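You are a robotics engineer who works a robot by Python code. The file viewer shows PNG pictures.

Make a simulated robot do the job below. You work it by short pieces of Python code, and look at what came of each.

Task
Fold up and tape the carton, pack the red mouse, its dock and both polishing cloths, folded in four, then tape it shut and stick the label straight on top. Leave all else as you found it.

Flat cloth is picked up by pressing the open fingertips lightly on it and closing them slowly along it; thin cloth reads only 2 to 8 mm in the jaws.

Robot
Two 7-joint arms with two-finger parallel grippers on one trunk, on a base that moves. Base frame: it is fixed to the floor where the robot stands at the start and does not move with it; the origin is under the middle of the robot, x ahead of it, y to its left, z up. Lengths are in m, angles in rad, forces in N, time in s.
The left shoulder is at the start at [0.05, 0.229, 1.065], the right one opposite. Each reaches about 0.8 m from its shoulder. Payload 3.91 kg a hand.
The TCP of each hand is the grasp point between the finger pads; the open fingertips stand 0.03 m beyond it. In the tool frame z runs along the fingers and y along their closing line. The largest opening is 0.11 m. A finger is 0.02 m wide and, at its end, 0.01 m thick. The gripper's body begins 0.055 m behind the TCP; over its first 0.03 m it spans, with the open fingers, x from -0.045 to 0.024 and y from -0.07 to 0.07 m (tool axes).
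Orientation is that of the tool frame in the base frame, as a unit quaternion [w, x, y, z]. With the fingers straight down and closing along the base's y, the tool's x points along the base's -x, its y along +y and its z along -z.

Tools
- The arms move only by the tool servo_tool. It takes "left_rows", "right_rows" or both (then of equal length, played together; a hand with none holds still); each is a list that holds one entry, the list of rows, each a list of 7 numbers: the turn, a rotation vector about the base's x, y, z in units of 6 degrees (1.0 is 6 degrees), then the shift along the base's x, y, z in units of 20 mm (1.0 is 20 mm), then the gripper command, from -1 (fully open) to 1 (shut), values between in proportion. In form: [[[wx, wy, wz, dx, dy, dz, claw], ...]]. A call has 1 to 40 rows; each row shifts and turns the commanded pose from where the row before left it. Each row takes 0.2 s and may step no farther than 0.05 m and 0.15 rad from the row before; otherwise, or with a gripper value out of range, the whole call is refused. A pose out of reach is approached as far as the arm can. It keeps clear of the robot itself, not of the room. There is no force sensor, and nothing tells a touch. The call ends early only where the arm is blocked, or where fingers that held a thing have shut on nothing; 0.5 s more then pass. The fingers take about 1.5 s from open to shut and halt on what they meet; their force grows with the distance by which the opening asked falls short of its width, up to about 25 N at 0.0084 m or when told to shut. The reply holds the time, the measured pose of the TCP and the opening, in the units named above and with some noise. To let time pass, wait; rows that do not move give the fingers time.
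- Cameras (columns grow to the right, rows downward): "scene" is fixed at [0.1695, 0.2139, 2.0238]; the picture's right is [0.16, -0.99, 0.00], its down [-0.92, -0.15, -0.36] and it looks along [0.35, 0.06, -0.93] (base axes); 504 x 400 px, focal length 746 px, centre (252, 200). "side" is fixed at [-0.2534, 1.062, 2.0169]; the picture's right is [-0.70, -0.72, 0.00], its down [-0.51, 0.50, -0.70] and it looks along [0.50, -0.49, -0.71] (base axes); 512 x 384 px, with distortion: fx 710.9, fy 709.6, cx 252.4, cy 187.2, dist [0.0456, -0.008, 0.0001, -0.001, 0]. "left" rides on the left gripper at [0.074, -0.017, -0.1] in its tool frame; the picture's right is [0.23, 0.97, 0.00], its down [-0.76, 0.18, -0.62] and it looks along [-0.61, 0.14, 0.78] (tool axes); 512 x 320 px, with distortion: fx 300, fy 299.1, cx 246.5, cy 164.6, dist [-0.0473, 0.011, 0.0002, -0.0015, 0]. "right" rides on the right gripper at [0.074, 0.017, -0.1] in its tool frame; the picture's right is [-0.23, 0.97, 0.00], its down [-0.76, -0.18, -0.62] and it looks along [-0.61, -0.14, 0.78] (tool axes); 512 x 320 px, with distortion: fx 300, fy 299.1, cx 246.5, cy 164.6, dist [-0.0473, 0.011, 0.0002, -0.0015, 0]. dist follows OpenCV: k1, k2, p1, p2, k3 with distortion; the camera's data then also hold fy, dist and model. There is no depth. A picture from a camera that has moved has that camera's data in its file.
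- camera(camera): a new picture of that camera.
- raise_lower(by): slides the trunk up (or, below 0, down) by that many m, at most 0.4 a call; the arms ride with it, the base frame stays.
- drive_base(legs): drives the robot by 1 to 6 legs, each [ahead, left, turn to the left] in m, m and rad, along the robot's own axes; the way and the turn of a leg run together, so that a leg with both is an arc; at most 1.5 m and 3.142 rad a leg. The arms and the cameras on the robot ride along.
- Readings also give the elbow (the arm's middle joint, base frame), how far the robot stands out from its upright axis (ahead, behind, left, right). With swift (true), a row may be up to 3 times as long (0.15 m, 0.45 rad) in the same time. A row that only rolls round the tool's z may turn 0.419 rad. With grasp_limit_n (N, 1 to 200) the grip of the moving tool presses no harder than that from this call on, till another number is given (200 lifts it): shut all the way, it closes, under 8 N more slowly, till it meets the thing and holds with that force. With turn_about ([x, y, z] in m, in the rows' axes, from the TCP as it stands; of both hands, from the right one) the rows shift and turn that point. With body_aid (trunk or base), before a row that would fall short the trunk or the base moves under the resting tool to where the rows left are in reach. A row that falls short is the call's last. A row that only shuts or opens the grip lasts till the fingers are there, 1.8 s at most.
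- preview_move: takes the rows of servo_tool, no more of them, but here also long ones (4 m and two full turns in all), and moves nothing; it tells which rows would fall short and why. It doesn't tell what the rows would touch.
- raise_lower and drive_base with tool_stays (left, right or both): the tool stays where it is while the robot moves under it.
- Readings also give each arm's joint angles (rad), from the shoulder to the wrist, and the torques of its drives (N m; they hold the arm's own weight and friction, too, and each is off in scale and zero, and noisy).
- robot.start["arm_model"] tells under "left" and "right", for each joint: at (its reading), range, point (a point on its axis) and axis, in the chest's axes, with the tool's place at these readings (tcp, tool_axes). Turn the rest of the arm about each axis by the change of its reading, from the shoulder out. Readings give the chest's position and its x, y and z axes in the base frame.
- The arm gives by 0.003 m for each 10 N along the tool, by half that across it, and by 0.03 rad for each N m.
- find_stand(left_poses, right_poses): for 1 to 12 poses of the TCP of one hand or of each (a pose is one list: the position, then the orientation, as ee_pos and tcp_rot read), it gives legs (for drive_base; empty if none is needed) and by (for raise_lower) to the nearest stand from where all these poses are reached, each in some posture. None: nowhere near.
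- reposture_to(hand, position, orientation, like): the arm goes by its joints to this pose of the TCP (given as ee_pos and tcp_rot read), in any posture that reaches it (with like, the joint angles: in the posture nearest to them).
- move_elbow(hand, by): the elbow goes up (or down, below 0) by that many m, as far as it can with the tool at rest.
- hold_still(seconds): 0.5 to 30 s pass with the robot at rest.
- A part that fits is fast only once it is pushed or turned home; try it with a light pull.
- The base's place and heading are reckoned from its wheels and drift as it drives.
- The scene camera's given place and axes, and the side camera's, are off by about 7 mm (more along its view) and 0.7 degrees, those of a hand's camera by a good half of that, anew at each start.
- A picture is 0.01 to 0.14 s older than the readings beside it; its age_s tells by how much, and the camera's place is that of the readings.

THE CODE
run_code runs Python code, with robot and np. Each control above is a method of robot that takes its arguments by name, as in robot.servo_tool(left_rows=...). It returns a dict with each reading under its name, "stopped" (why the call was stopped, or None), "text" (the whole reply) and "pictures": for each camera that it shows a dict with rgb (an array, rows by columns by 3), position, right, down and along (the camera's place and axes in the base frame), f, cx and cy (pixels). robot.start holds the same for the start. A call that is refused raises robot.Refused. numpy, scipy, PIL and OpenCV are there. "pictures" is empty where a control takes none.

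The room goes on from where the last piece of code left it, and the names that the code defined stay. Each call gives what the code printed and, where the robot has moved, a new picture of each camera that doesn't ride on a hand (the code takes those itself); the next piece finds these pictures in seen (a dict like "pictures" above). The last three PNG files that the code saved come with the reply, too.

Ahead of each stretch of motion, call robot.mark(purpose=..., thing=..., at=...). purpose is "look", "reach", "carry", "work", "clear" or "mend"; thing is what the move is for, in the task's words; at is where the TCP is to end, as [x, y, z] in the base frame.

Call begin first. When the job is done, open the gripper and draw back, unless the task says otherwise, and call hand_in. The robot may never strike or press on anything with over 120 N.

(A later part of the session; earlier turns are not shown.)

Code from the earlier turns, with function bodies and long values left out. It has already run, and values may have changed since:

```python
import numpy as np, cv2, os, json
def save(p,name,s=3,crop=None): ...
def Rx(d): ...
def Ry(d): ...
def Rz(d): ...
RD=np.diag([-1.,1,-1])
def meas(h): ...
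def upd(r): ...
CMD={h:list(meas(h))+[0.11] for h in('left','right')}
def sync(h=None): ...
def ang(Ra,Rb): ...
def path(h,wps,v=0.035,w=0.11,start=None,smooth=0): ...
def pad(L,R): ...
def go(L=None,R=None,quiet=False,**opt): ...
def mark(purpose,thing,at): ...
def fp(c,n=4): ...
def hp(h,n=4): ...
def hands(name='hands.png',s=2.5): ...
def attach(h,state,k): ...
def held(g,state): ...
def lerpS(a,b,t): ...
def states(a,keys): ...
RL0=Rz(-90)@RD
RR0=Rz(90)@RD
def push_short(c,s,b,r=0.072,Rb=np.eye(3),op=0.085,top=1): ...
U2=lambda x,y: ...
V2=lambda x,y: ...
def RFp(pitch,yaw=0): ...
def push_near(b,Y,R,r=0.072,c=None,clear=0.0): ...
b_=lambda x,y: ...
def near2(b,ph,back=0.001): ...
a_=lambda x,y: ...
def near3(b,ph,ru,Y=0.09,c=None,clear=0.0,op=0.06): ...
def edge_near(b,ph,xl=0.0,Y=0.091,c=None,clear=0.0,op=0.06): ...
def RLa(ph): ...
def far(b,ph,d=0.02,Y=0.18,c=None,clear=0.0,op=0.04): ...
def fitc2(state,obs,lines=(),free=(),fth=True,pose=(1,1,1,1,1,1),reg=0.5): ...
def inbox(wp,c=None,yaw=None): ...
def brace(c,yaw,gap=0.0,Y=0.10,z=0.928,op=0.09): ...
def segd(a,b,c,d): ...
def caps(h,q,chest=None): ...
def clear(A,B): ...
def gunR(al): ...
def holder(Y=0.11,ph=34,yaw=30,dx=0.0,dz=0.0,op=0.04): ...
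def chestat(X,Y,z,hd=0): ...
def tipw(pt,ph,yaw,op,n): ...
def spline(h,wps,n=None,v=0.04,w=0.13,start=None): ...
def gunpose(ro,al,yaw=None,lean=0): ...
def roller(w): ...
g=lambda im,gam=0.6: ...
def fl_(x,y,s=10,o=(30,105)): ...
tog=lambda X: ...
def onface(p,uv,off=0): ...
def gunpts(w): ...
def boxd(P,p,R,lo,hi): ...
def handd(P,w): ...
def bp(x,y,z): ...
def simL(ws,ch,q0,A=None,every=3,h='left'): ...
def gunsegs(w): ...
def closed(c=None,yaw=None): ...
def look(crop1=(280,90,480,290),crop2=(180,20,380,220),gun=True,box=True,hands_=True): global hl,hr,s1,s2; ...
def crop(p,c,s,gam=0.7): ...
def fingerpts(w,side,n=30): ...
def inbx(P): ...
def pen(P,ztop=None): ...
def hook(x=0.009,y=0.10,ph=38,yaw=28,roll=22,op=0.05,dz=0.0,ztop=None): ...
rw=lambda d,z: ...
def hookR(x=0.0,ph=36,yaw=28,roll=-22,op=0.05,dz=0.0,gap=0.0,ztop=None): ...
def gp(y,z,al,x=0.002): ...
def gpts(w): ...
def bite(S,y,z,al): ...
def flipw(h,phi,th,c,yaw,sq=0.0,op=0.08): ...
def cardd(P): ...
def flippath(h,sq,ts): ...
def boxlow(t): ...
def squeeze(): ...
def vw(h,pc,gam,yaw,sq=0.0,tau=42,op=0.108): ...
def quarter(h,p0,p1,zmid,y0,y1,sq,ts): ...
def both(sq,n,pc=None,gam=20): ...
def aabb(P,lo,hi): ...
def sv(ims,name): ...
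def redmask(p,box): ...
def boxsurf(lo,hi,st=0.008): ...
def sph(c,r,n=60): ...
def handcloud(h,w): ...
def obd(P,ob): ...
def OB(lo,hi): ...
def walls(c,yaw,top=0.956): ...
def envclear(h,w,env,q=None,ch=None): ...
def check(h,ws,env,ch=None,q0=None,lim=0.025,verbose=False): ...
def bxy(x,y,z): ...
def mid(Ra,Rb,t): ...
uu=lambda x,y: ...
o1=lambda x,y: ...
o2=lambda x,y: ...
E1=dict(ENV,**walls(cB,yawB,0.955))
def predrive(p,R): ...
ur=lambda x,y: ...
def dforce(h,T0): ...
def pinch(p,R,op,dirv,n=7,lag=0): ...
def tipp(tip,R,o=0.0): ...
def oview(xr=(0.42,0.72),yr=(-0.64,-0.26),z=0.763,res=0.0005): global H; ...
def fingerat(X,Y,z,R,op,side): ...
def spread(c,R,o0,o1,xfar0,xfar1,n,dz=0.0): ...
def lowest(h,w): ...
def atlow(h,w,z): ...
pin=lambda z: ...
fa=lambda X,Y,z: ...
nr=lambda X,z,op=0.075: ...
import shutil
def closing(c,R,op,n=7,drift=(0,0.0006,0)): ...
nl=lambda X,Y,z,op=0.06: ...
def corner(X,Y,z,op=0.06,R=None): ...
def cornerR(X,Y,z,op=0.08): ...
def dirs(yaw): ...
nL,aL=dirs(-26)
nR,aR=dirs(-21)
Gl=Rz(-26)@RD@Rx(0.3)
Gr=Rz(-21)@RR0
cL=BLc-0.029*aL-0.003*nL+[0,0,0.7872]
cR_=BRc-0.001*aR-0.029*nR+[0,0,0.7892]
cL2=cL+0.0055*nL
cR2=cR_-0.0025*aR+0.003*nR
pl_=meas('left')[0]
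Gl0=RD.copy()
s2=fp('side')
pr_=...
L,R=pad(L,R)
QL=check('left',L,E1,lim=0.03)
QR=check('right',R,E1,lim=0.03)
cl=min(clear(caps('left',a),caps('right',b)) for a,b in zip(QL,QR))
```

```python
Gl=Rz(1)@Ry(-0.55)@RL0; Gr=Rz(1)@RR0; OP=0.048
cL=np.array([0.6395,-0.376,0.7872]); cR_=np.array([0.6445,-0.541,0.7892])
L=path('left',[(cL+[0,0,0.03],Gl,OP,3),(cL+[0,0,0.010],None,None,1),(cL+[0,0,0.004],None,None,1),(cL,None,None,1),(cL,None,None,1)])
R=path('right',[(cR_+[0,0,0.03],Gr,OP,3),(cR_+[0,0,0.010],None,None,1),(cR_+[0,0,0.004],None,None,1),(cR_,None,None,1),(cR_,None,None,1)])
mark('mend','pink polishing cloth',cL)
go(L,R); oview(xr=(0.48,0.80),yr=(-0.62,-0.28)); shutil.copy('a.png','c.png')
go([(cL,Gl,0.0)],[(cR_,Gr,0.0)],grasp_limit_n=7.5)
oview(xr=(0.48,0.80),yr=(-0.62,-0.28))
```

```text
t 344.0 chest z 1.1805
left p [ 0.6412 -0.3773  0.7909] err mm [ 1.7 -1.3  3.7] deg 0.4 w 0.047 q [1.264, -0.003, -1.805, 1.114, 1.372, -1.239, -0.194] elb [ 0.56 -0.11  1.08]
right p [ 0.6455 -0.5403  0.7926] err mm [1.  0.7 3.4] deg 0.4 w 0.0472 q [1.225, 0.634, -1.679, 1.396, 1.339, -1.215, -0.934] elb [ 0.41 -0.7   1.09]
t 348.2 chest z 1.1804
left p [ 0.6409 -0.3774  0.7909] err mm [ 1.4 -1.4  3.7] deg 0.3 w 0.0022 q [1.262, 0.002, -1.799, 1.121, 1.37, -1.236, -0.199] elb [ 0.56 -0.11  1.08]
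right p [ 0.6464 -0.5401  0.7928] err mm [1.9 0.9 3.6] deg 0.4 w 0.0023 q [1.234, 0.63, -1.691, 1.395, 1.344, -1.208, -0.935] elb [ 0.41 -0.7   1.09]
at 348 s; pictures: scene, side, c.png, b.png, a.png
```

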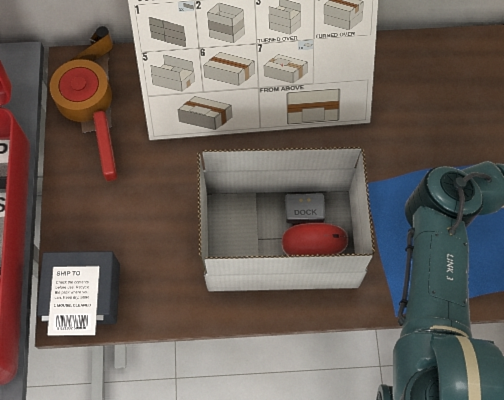

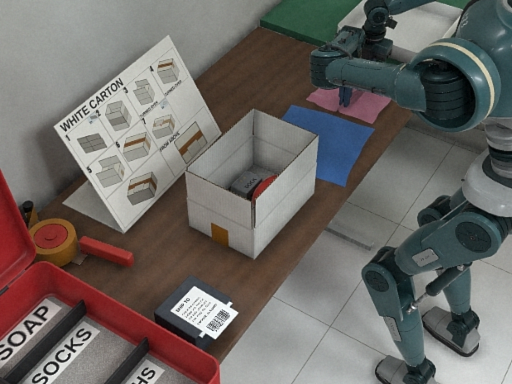

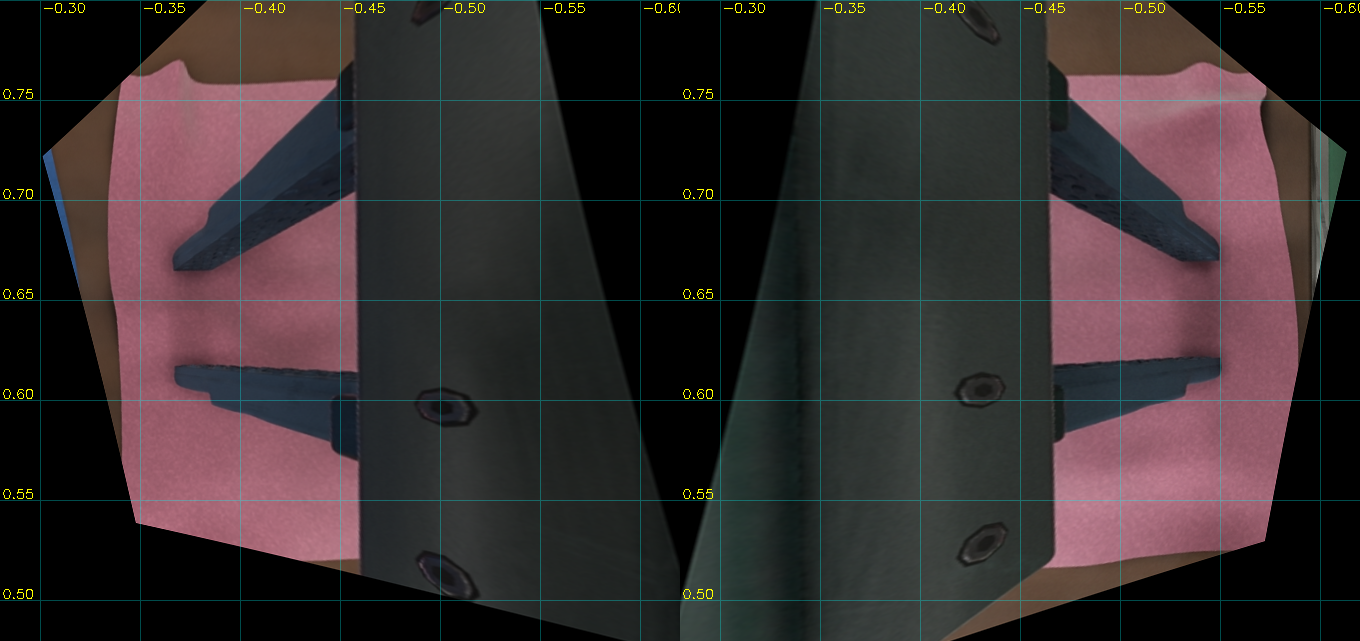

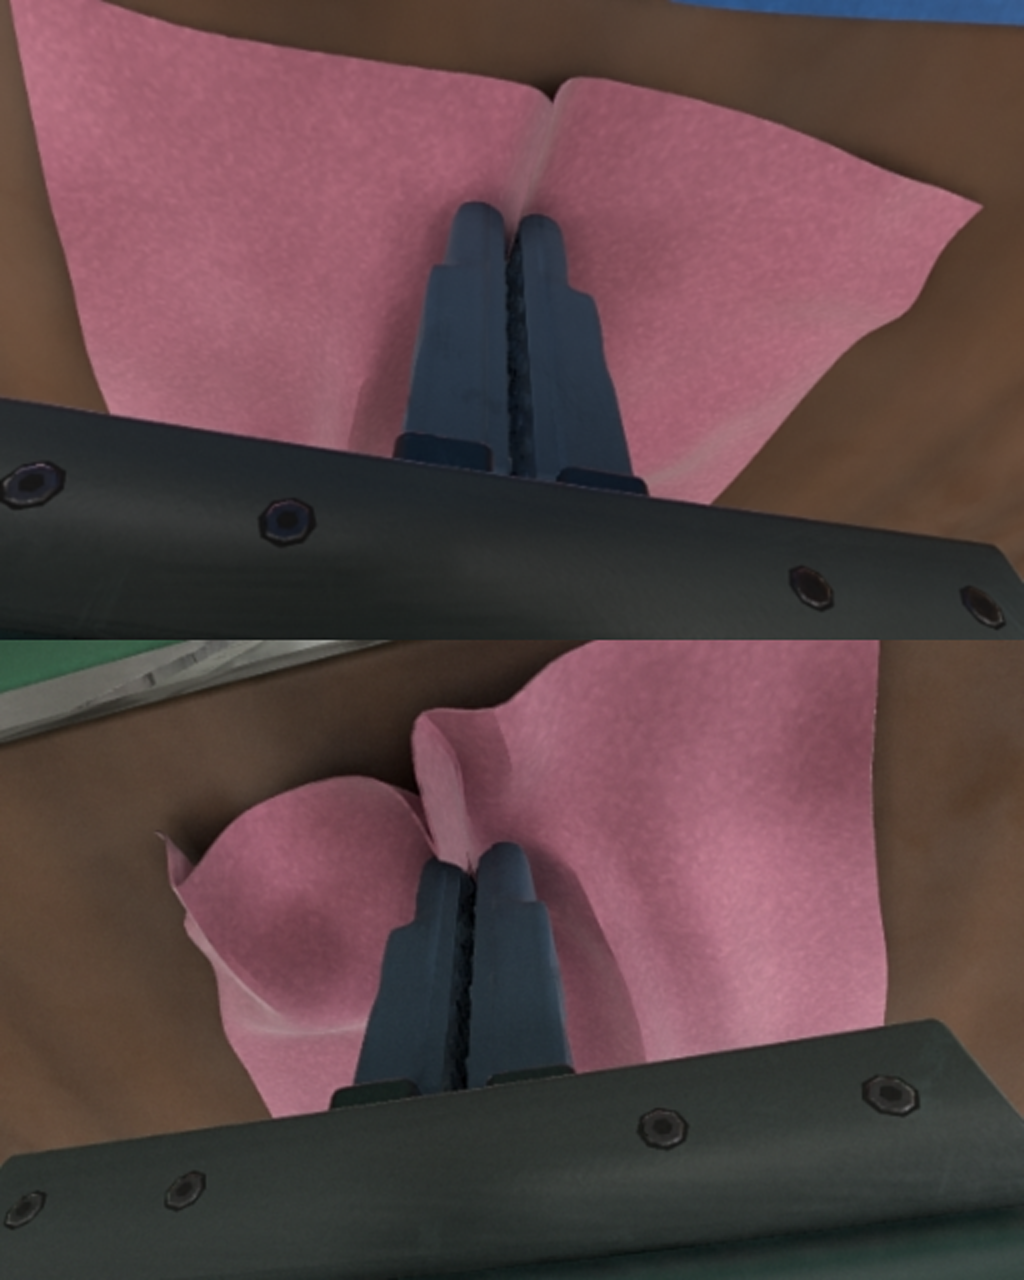

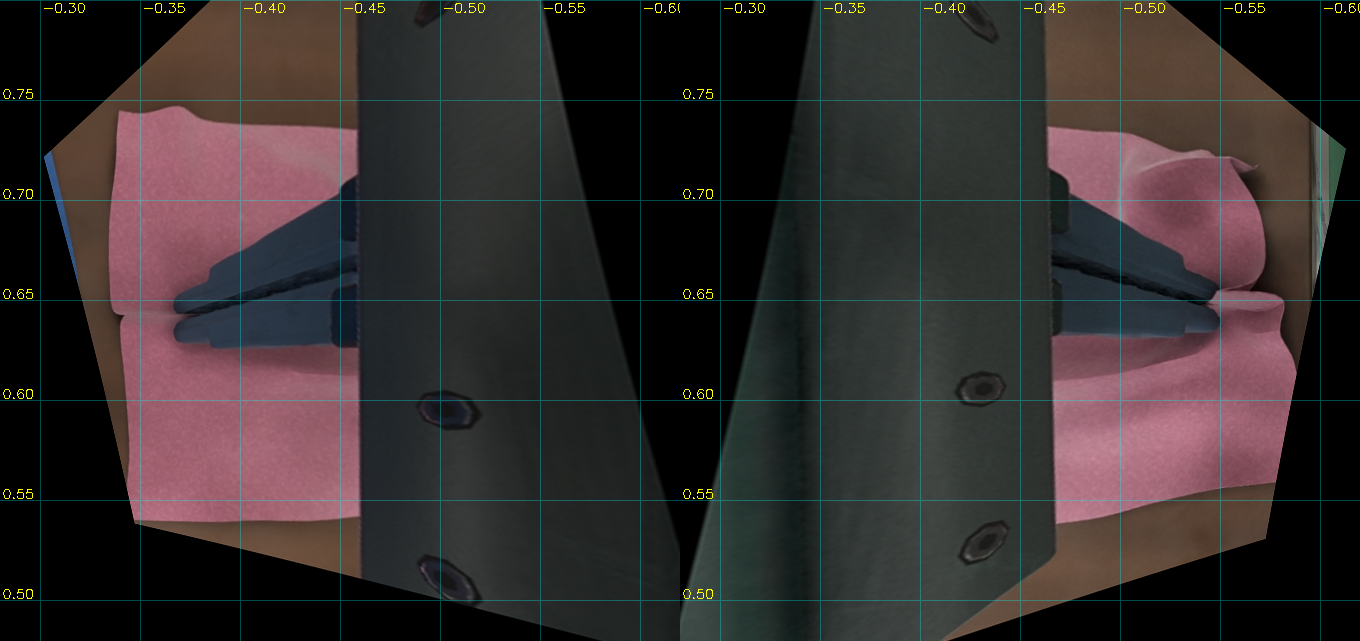

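```python
pl_=meas('left')[0]; pr_=meas('right')[0]
L=path('left',[(pl_+[0,0,0.015],None,None,1),([0.652,-0.375,0.86],RL0,None,2),([0.675,-0.374,0.93],RL0,None,3)])
R=path('right',[(pr_+[0,0,0.013],None,None,1),([0.655,-0.540,0.862],RR0,None,2),([0.675,-0.541,0.932],RR0,None,3)])
check('left',L,E1,lim=0.03)
mark('work','pink polishing cloth',L[-1][0])
go(L,R,grasp_limit_n=200); H=hands('b.png',2); s2=fp('side',8); save(s2,'a.png',8,(290,20,400,130))
```

```text
left 6 rows; margin 0.41 err 0.0000 end q [ 1.49  0.06 -1.66  1.19  1.53 -1.46 -0.27] elb [ 0.58 -0.09  1.15] {'table': (0.0158, 'fing', 0)}
t 349.9 chest z 1.1796
left p [ 0.6758 -0.375   0.9305] err mm [ 0.8 -1.   0.5] deg 0.5 w 0.002 q [1.491, 0.051, -1.649, 1.176, 1.536, -1.471, -0.274] elb [ 0.58 -0.09  1.15]
right p [ 0.6761 -0.5407  0.9315] err mm [ 1.1  0.3 -0.5] deg 0.4 w 0.002 q [1.466, 0.646, -1.595, 1.438, 1.503, -1.471, -0.948] elb [ 0.42 -0.7   1.15]
at 351 s; pictures: scene, side, b.png, a.png
```

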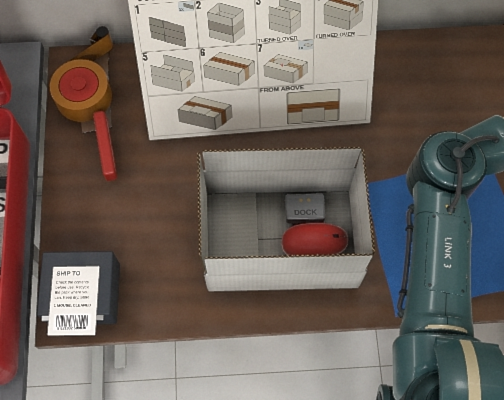

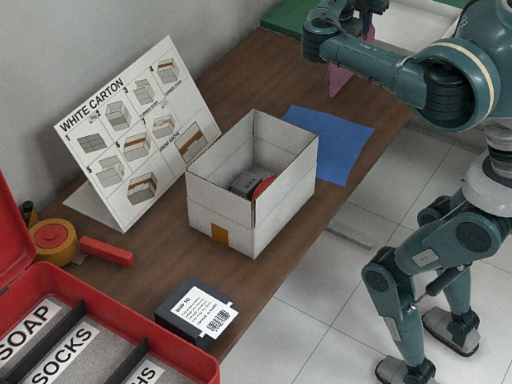

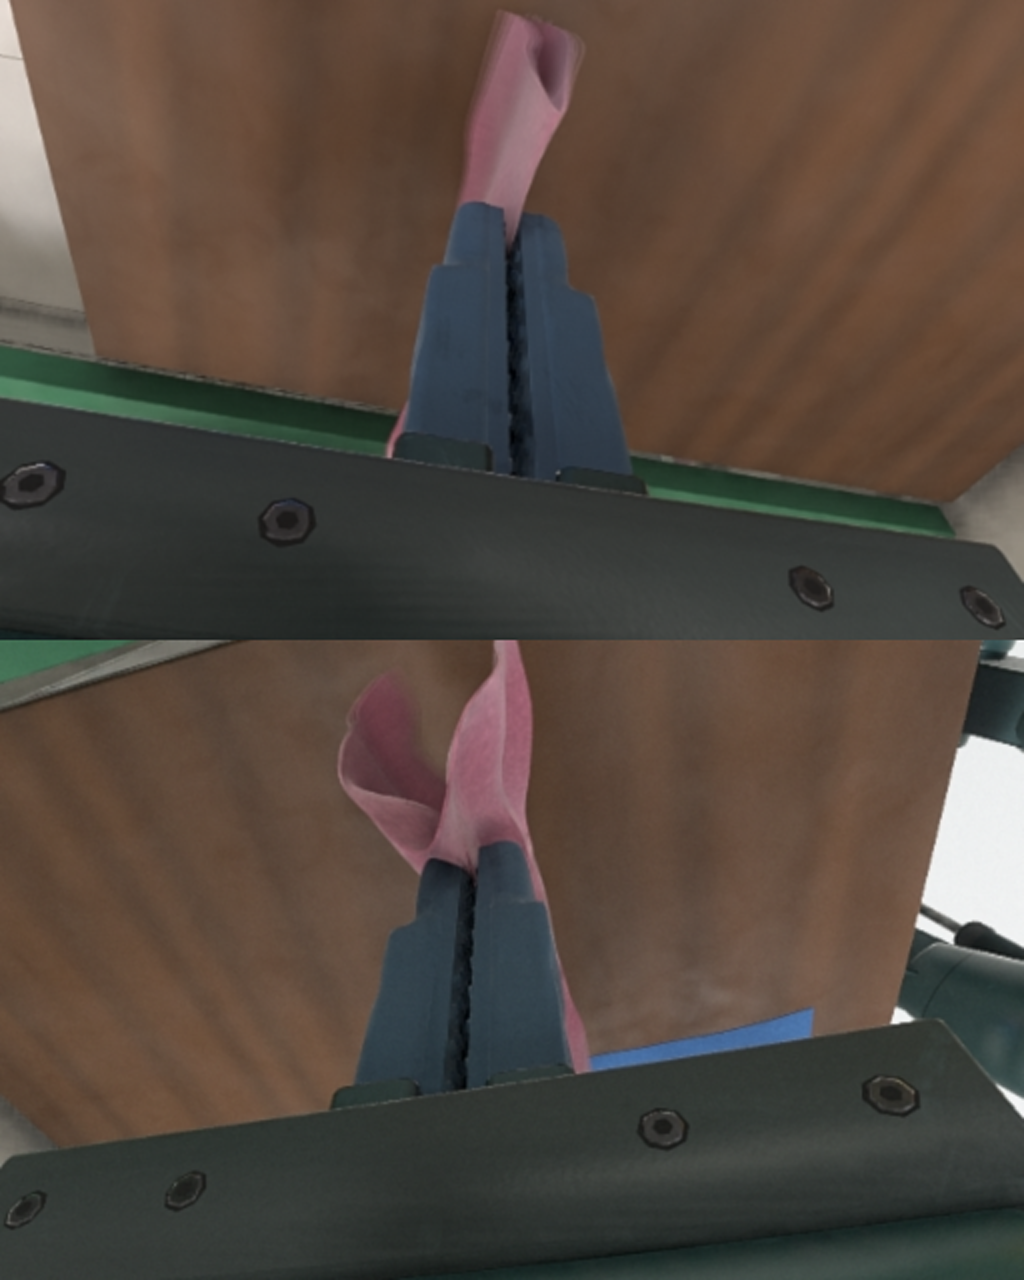

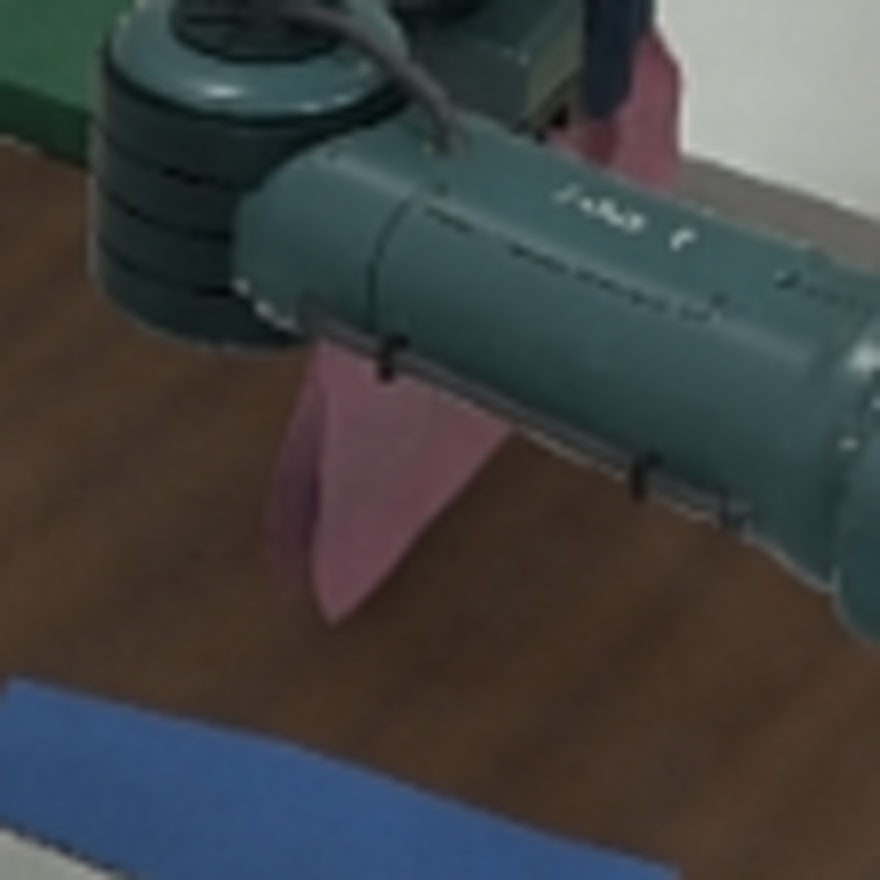

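```python
upd(robot.hold_still(seconds=1.0))
hr=hp('right',4); hl=hp('left',4)
sv([crop(hr,(150,0,310,150),6),crop(hl,(210,0,320,150),6)],'a.png')
```

```text
at 353 s; pictures: scene, side, a.png
```

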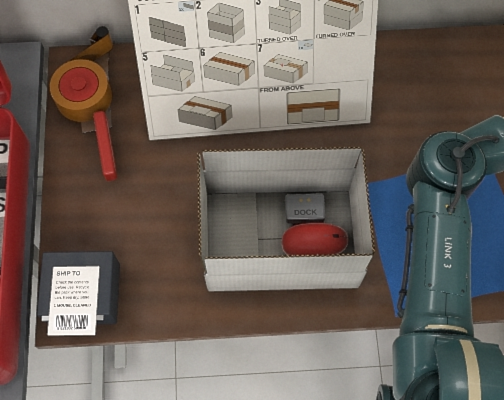

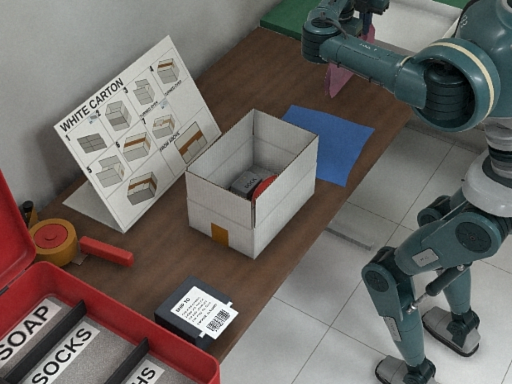

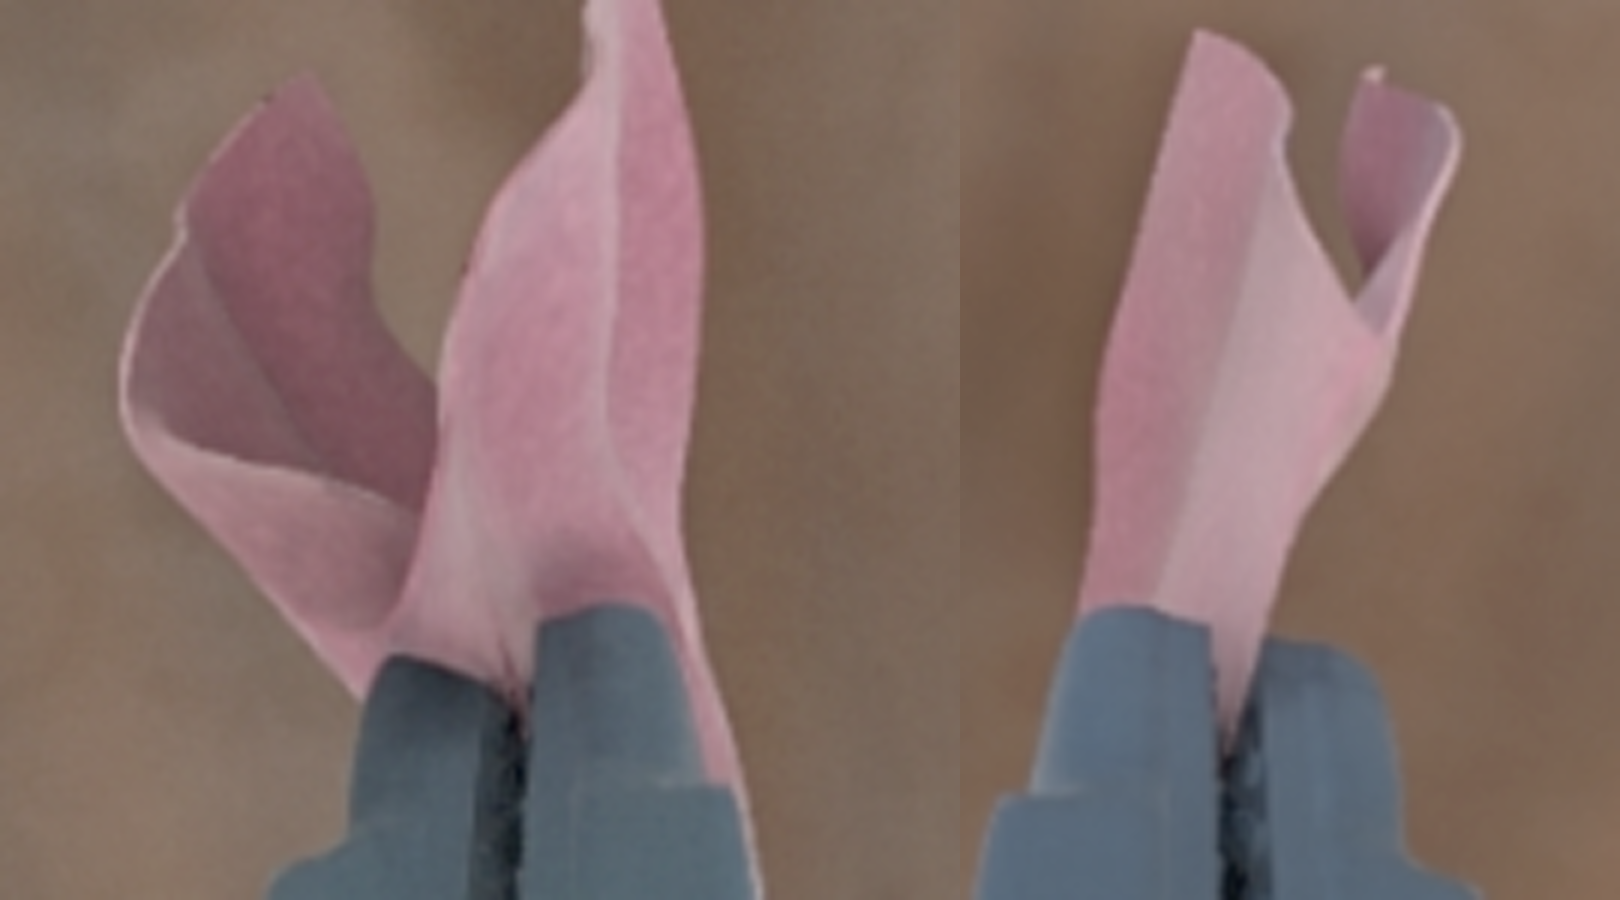

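```python
pr_=[(0.668,0.122,3),(0.652,0.102,8),(0.630,0.082,14),(0.607,0.062,20),(0.583,0.043,26),(0.560,0.027,31),(0.543,0.014,34)]
L=[tipp([x,-0.374,0.761+h],Ry(-a)@RL0) for x,h,a in pr_]; R=[tipp([x,-0.541,0.763+h],Ry(-a)@RR0) for x,h,a in pr_]
for W in(L,R):
    p,Rm,_=W[-1]; W+=[(p+[-0.004,0,0.004],Rm,0.016),(p+[-0.008,0,0.011],Rm,0.034),(p+[-0.014,0,0.022],Rm,0.045),(p+[-0.012,0,0.05],Rm,0.05)]
G2=RD.copy()
L+=spline('left',[([0.545,-0.39,0.885],mid(L[-1][1],G2,0.5),None),([0.565,-0.445,0.915],G2,0.055)],start=L[-1],w=0.14)
R+=spline('right',[([0.545,-0.59,0.92],mid(R[-1][1],Rx(15)@RR0,0.5),None),([0.59,-0.64,0.96],Rx(15)@RR0,0.05)],start=R[-1],n=7)
L,R=pad(L,R)
QL=check('left',L,E1,lim=0.04); QR=check('right',R,E1); cl=min(clear(caps('left',a),caps('right',b)) for a,b in zip(QL,QR)); print(cl)
mark('work','pink polishing cloth',L[6][0])
go(L,R); oview(xr=(0.46,0.72),yr=(-0.62,-0.28))
```

```text
left 23 rows; margin 0.27 err 0.0001 end q [ 1.23 -0.13 -1.41  1.32  1.19 -1.68  1.57] elb [ 0.55 -0.15  1.08] {'table': (0.0089, 'fing', 7)}
right 23 rows; margin 0.18 err 0.0002 end q [ 1.52  1.11 -1.61  1.65  1.79 -1.39 -1.23] elb [ 0.3  -0.78  1.17] {'table': (0.0109, 'fing', 7)}
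(np.float64(0.067), 'motor', 'motor')
t 358.0 chest z 1.1798
left p [ 0.5662 -0.4462  0.9153] err mm [ 1.2 -1.2  0.3] deg 0.4 w 0.0533 q [1.234, -0.133, -1.415, 1.312, 1.201, -1.669, 1.566] elb [ 0.55 -0.15  1.08]
right p [ 0.5911 -0.6399  0.9594] err mm [ 1.1  0.1 -0.6] deg 0.3 w 0.0502 q [1.473, 1.11, -1.559, 1.653, 1.768, -1.405, -1.225] elb [ 0.31 -0.78  1.17]
at 358 s; pictures: scene, side, b.png, a.png
```

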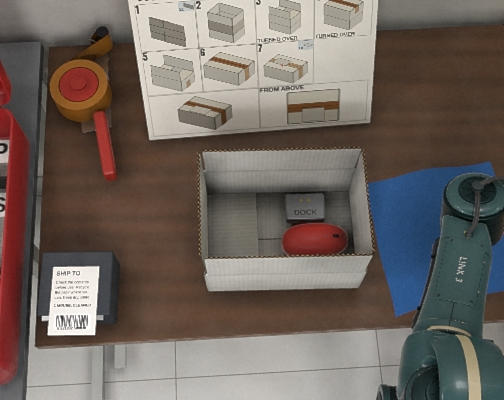

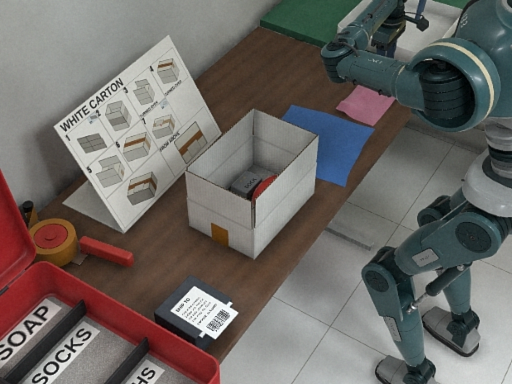

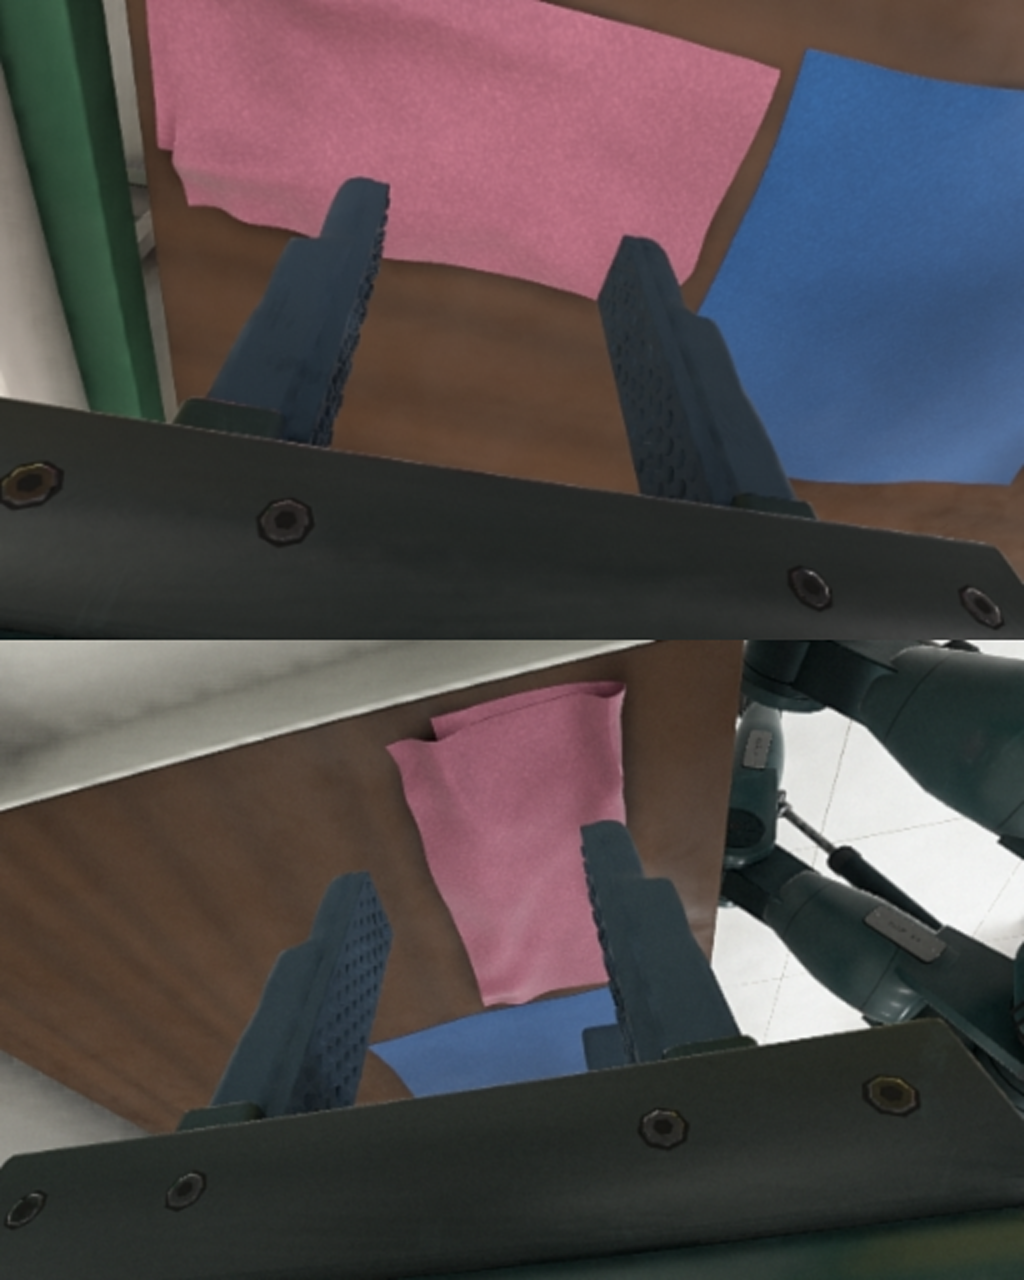

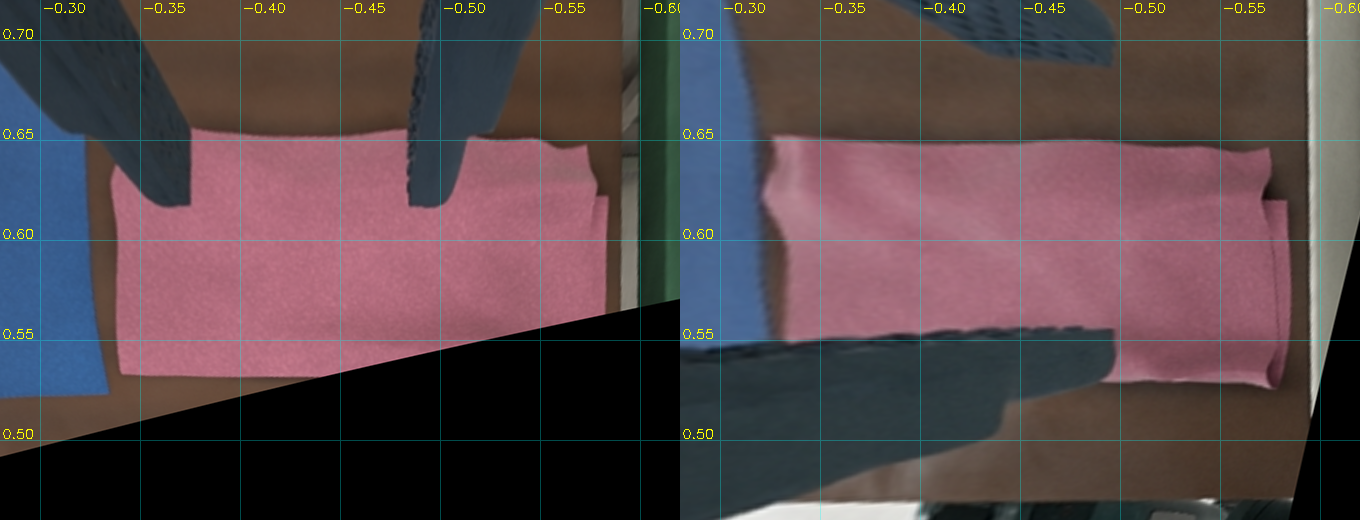

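```python
G2=Rz(-0.5)@RD; OP=0.062
cL=np.array([0.587,-0.4575,0.7878])
L=path('left',[(cL+[0,0,0.03],G2,OP,3),(cL+[0,0,0.011],None,None,1),(cL+[0,0,0.005],None,None,1),(cL,None,None,1),(cL,None,None,1)])
QL=check('left',L,E1,lim=0.04)
mark('reach','pink polishing cloth',cL)
go(L,None)
mark('work','pink polishing cloth',cL)
go([(cL,G2,0.0)],None,grasp_limit_n=7.5)
oview(xr=(0.46,0.72),yr=(-0.62,-0.28))
```

```text
left 7 rows; margin 0.17 err 0.0001 end q [ 1.07 -0.23 -1.55  0.95  1.09 -1.4   1.38] elb [ 0.51 -0.17  1.04] {'table': (-0.0022, 'fing', 6)}
t 359.8 chest z 1.1804
left p [ 0.5886 -0.4582  0.791 ] err mm [ 1.6 -0.7  3.2] deg 0.2 w 0.0625 q [1.073, -0.237, -1.543, 0.939, 1.093, -1.405, 1.368] elb [ 0.52 -0.17  1.04]
t 364.0 chest z 1.1803
left p [ 0.5885 -0.4594  0.7912] err mm [ 1.5 -1.9  3.4] deg 0.7 w 0.013 q [1.07, -0.234, -1.536, 0.946, 1.087, -1.4, 1.365] elb [ 0.52 -0.17  1.04]
at 364 s; pictures: scene, side, b.png, a.png
```

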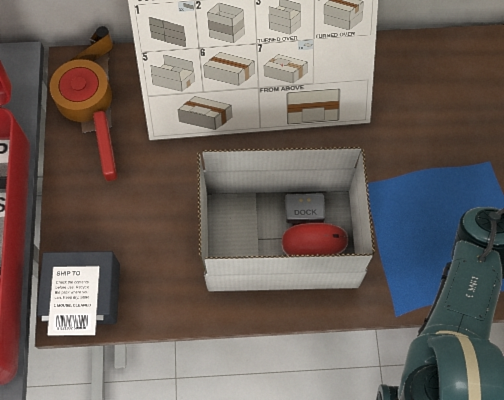

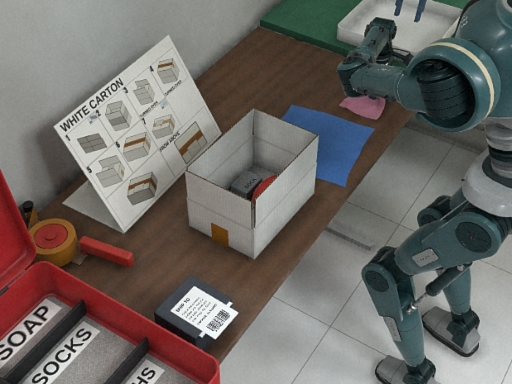

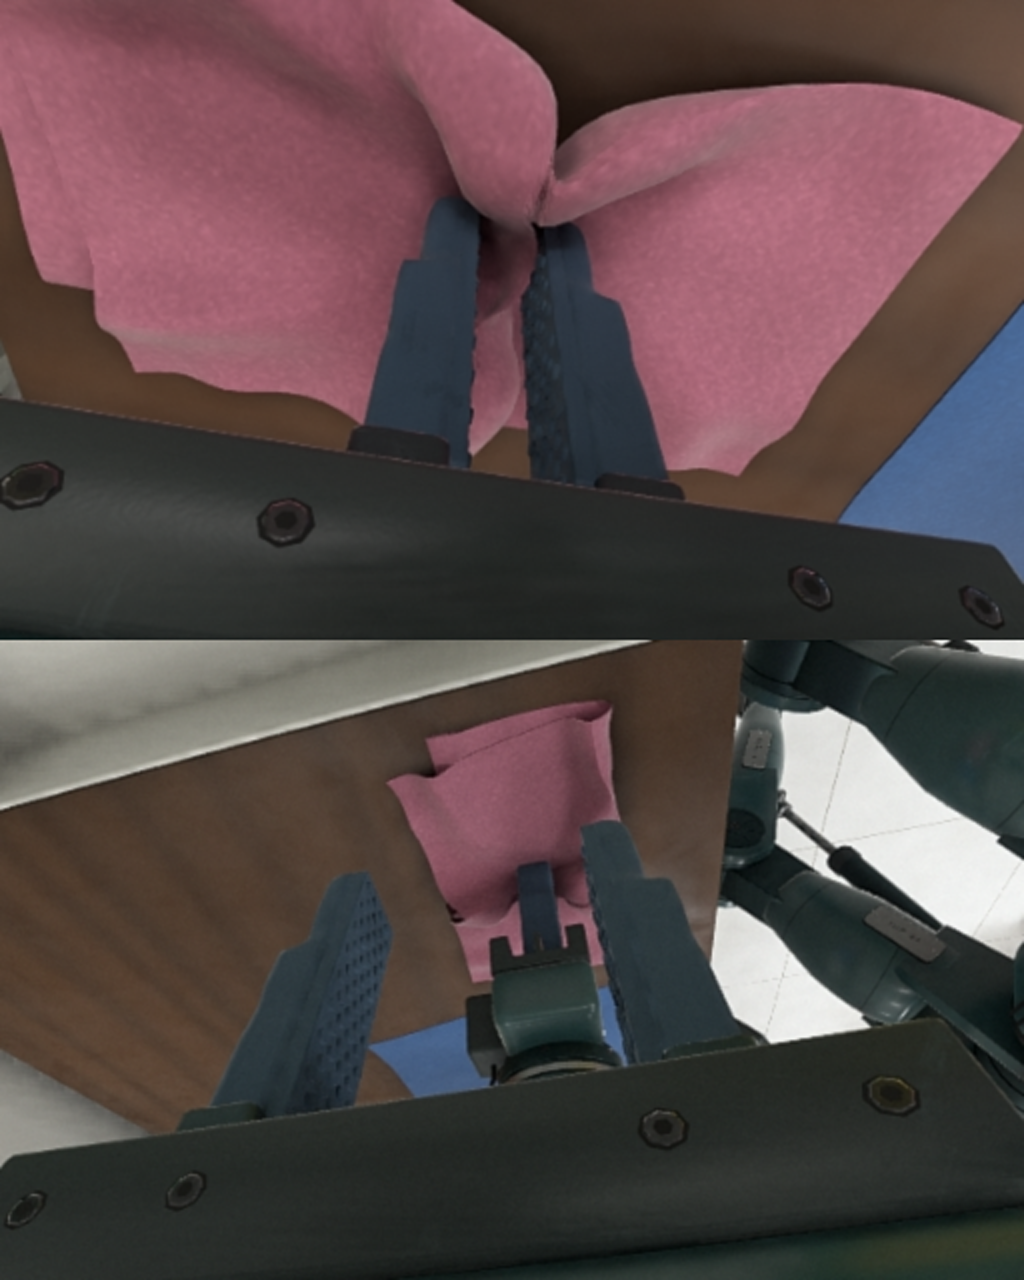

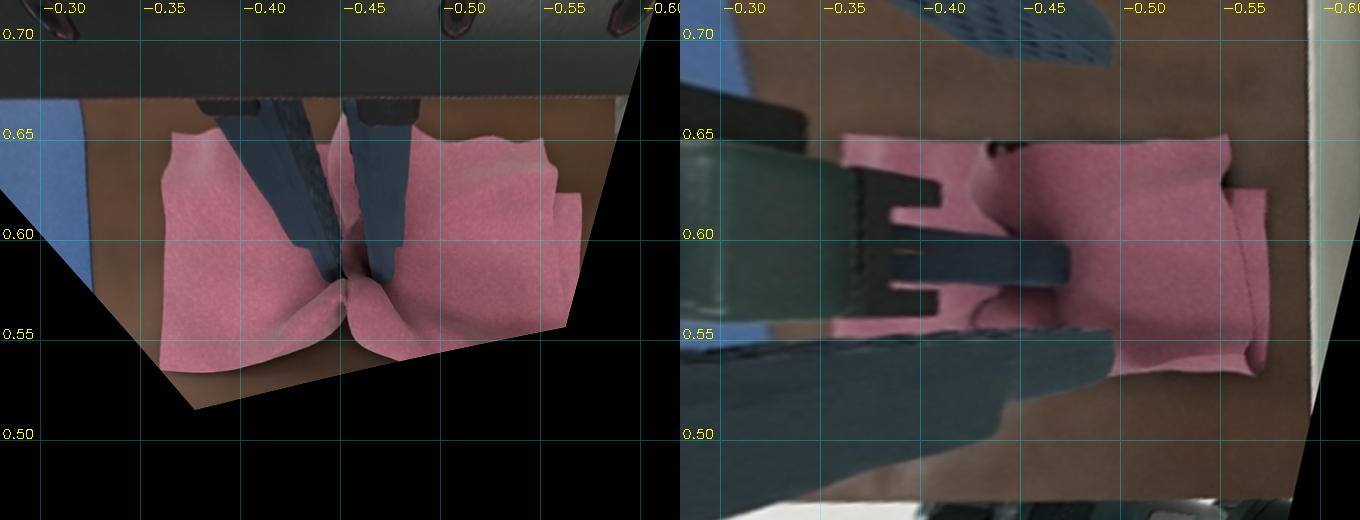

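```python
go([(cL+[0,0,0.0008],G2,0.0)],None,grasp_limit_n=200)
hl=hp('left'); save(hl,'c.png',2)
pl_=meas('left')[0]
L=path('left',[(pl_+[0,0,0.012],None,None,1),(pl_+[0,0,0.07],None,None,3),(pl_+[0,0.005,0.145],None,None,3)])
mark('work','pink polishing cloth',L[-1][0])
go(L,None); H=hands('b.png',2); s2=fp('side',4); save(s2,'a.png',8,(300,20,420,130))
```

```text
t 365.1 chest z 1.1803
left p [ 0.5882 -0.4599  0.7914] err mm [ 1.2 -2.4  2.8] deg 0.7 w 0.0088 q [1.068, -0.234, -1.536, 0.948, 1.084, -1.401, 1.372] elb [ 0.52 -0.17  1.04]
t 366.8 chest z 1.1801
left p [ 0.5887 -0.4551  0.9364] err mm [ 0.5 -0.2  0. ] deg 0.6 w 0.0025 q [1.279, -0.168, -1.372, 1.211, 1.215, -1.682, 1.485] elb [ 0.55 -0.16  1.1 ]
at 368 s; pictures: scene, side, c.png, b.png, a.png
```

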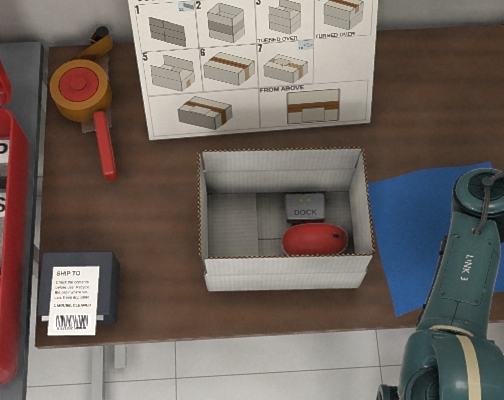

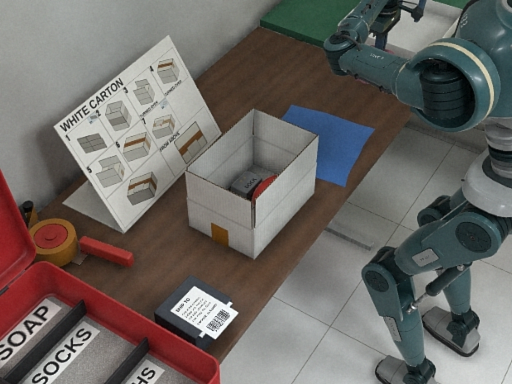

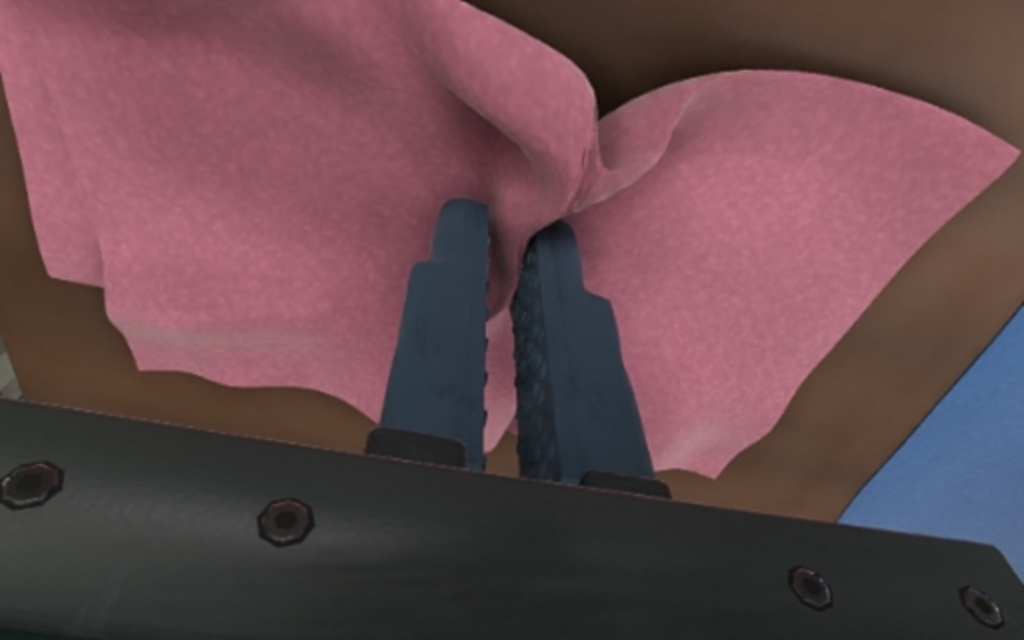

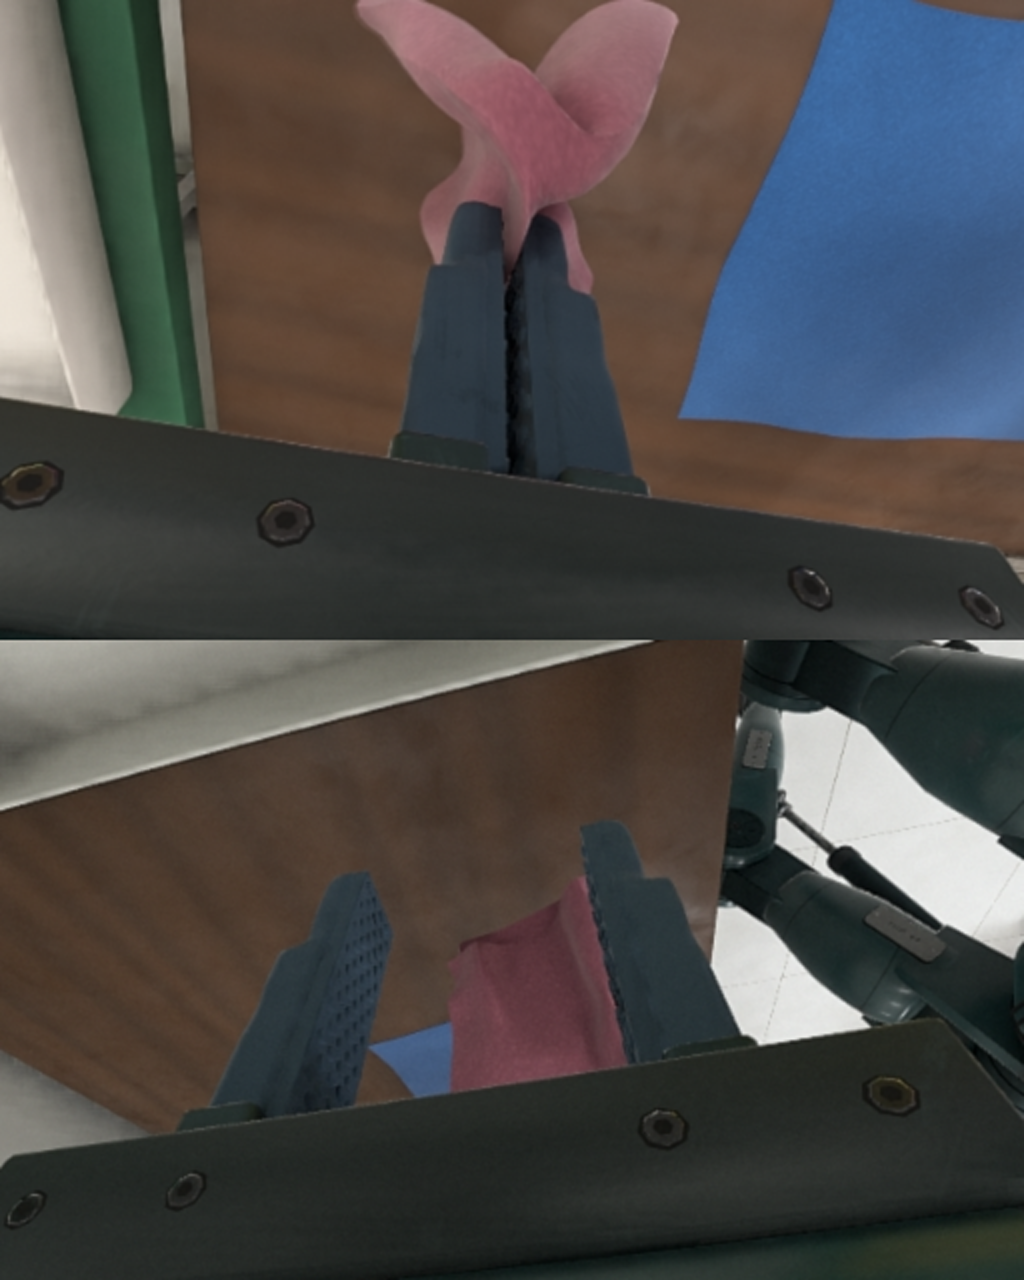

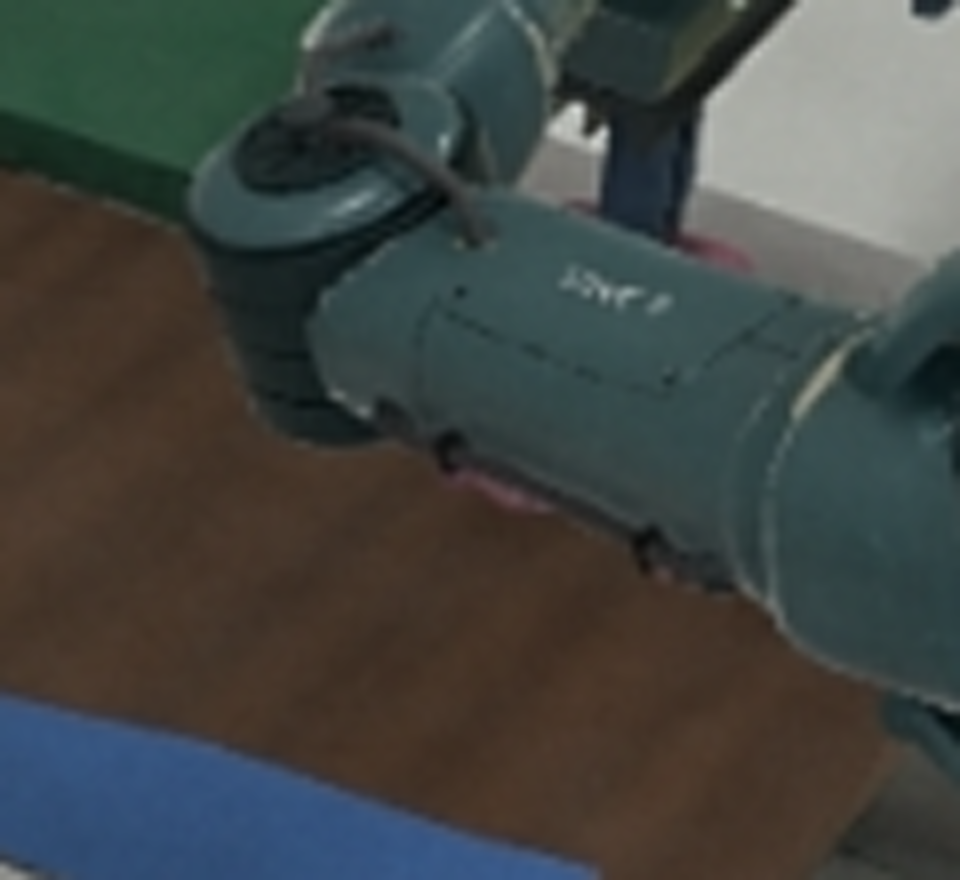

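```python
mark('carry','pink polishing cloth',[0.64,0.19,0.81])
upd(robot.raise_lower(by=0.08)); sync(); CMD['left'][2]=0.0
L=spline('left',[([0.60,-0.36,1.085],None,None),([0.625,-0.20,1.12],None,None),([0.635,-0.10,1.125],Rz(-1.4)@RD,None)],v=0.035)
QL=check('left',L,E1,lim=0.04)
go(L,None); upd(robot.hold_still(seconds=0.5))
H=hands('b.png',2); s1=fp('scene'); s2=fp('side'); sv([crop(s1,(330,80,504,260),5),crop(s2,(230,0,400,180),5)],'a.png')
```

```text
left 12 rows; margin 0.08 err 0.0000 end q [ 1.3   0.89 -1.05  1.97  1.53 -1.92  1.17] elb [0.51 0.16 1.21] {}
t 372.0 chest z 1.2635
left p [ 0.6346 -0.0996  1.1266] err mm [-0.4  0.4  1.6] deg 0.4 w 0.0025 q [1.471, 0.939, -1.272, 1.969, 1.604, -1.798, 1.166] elb [0.51 0.16 1.25]
at 373 s; pictures: scene, side, b.png, a.png
```

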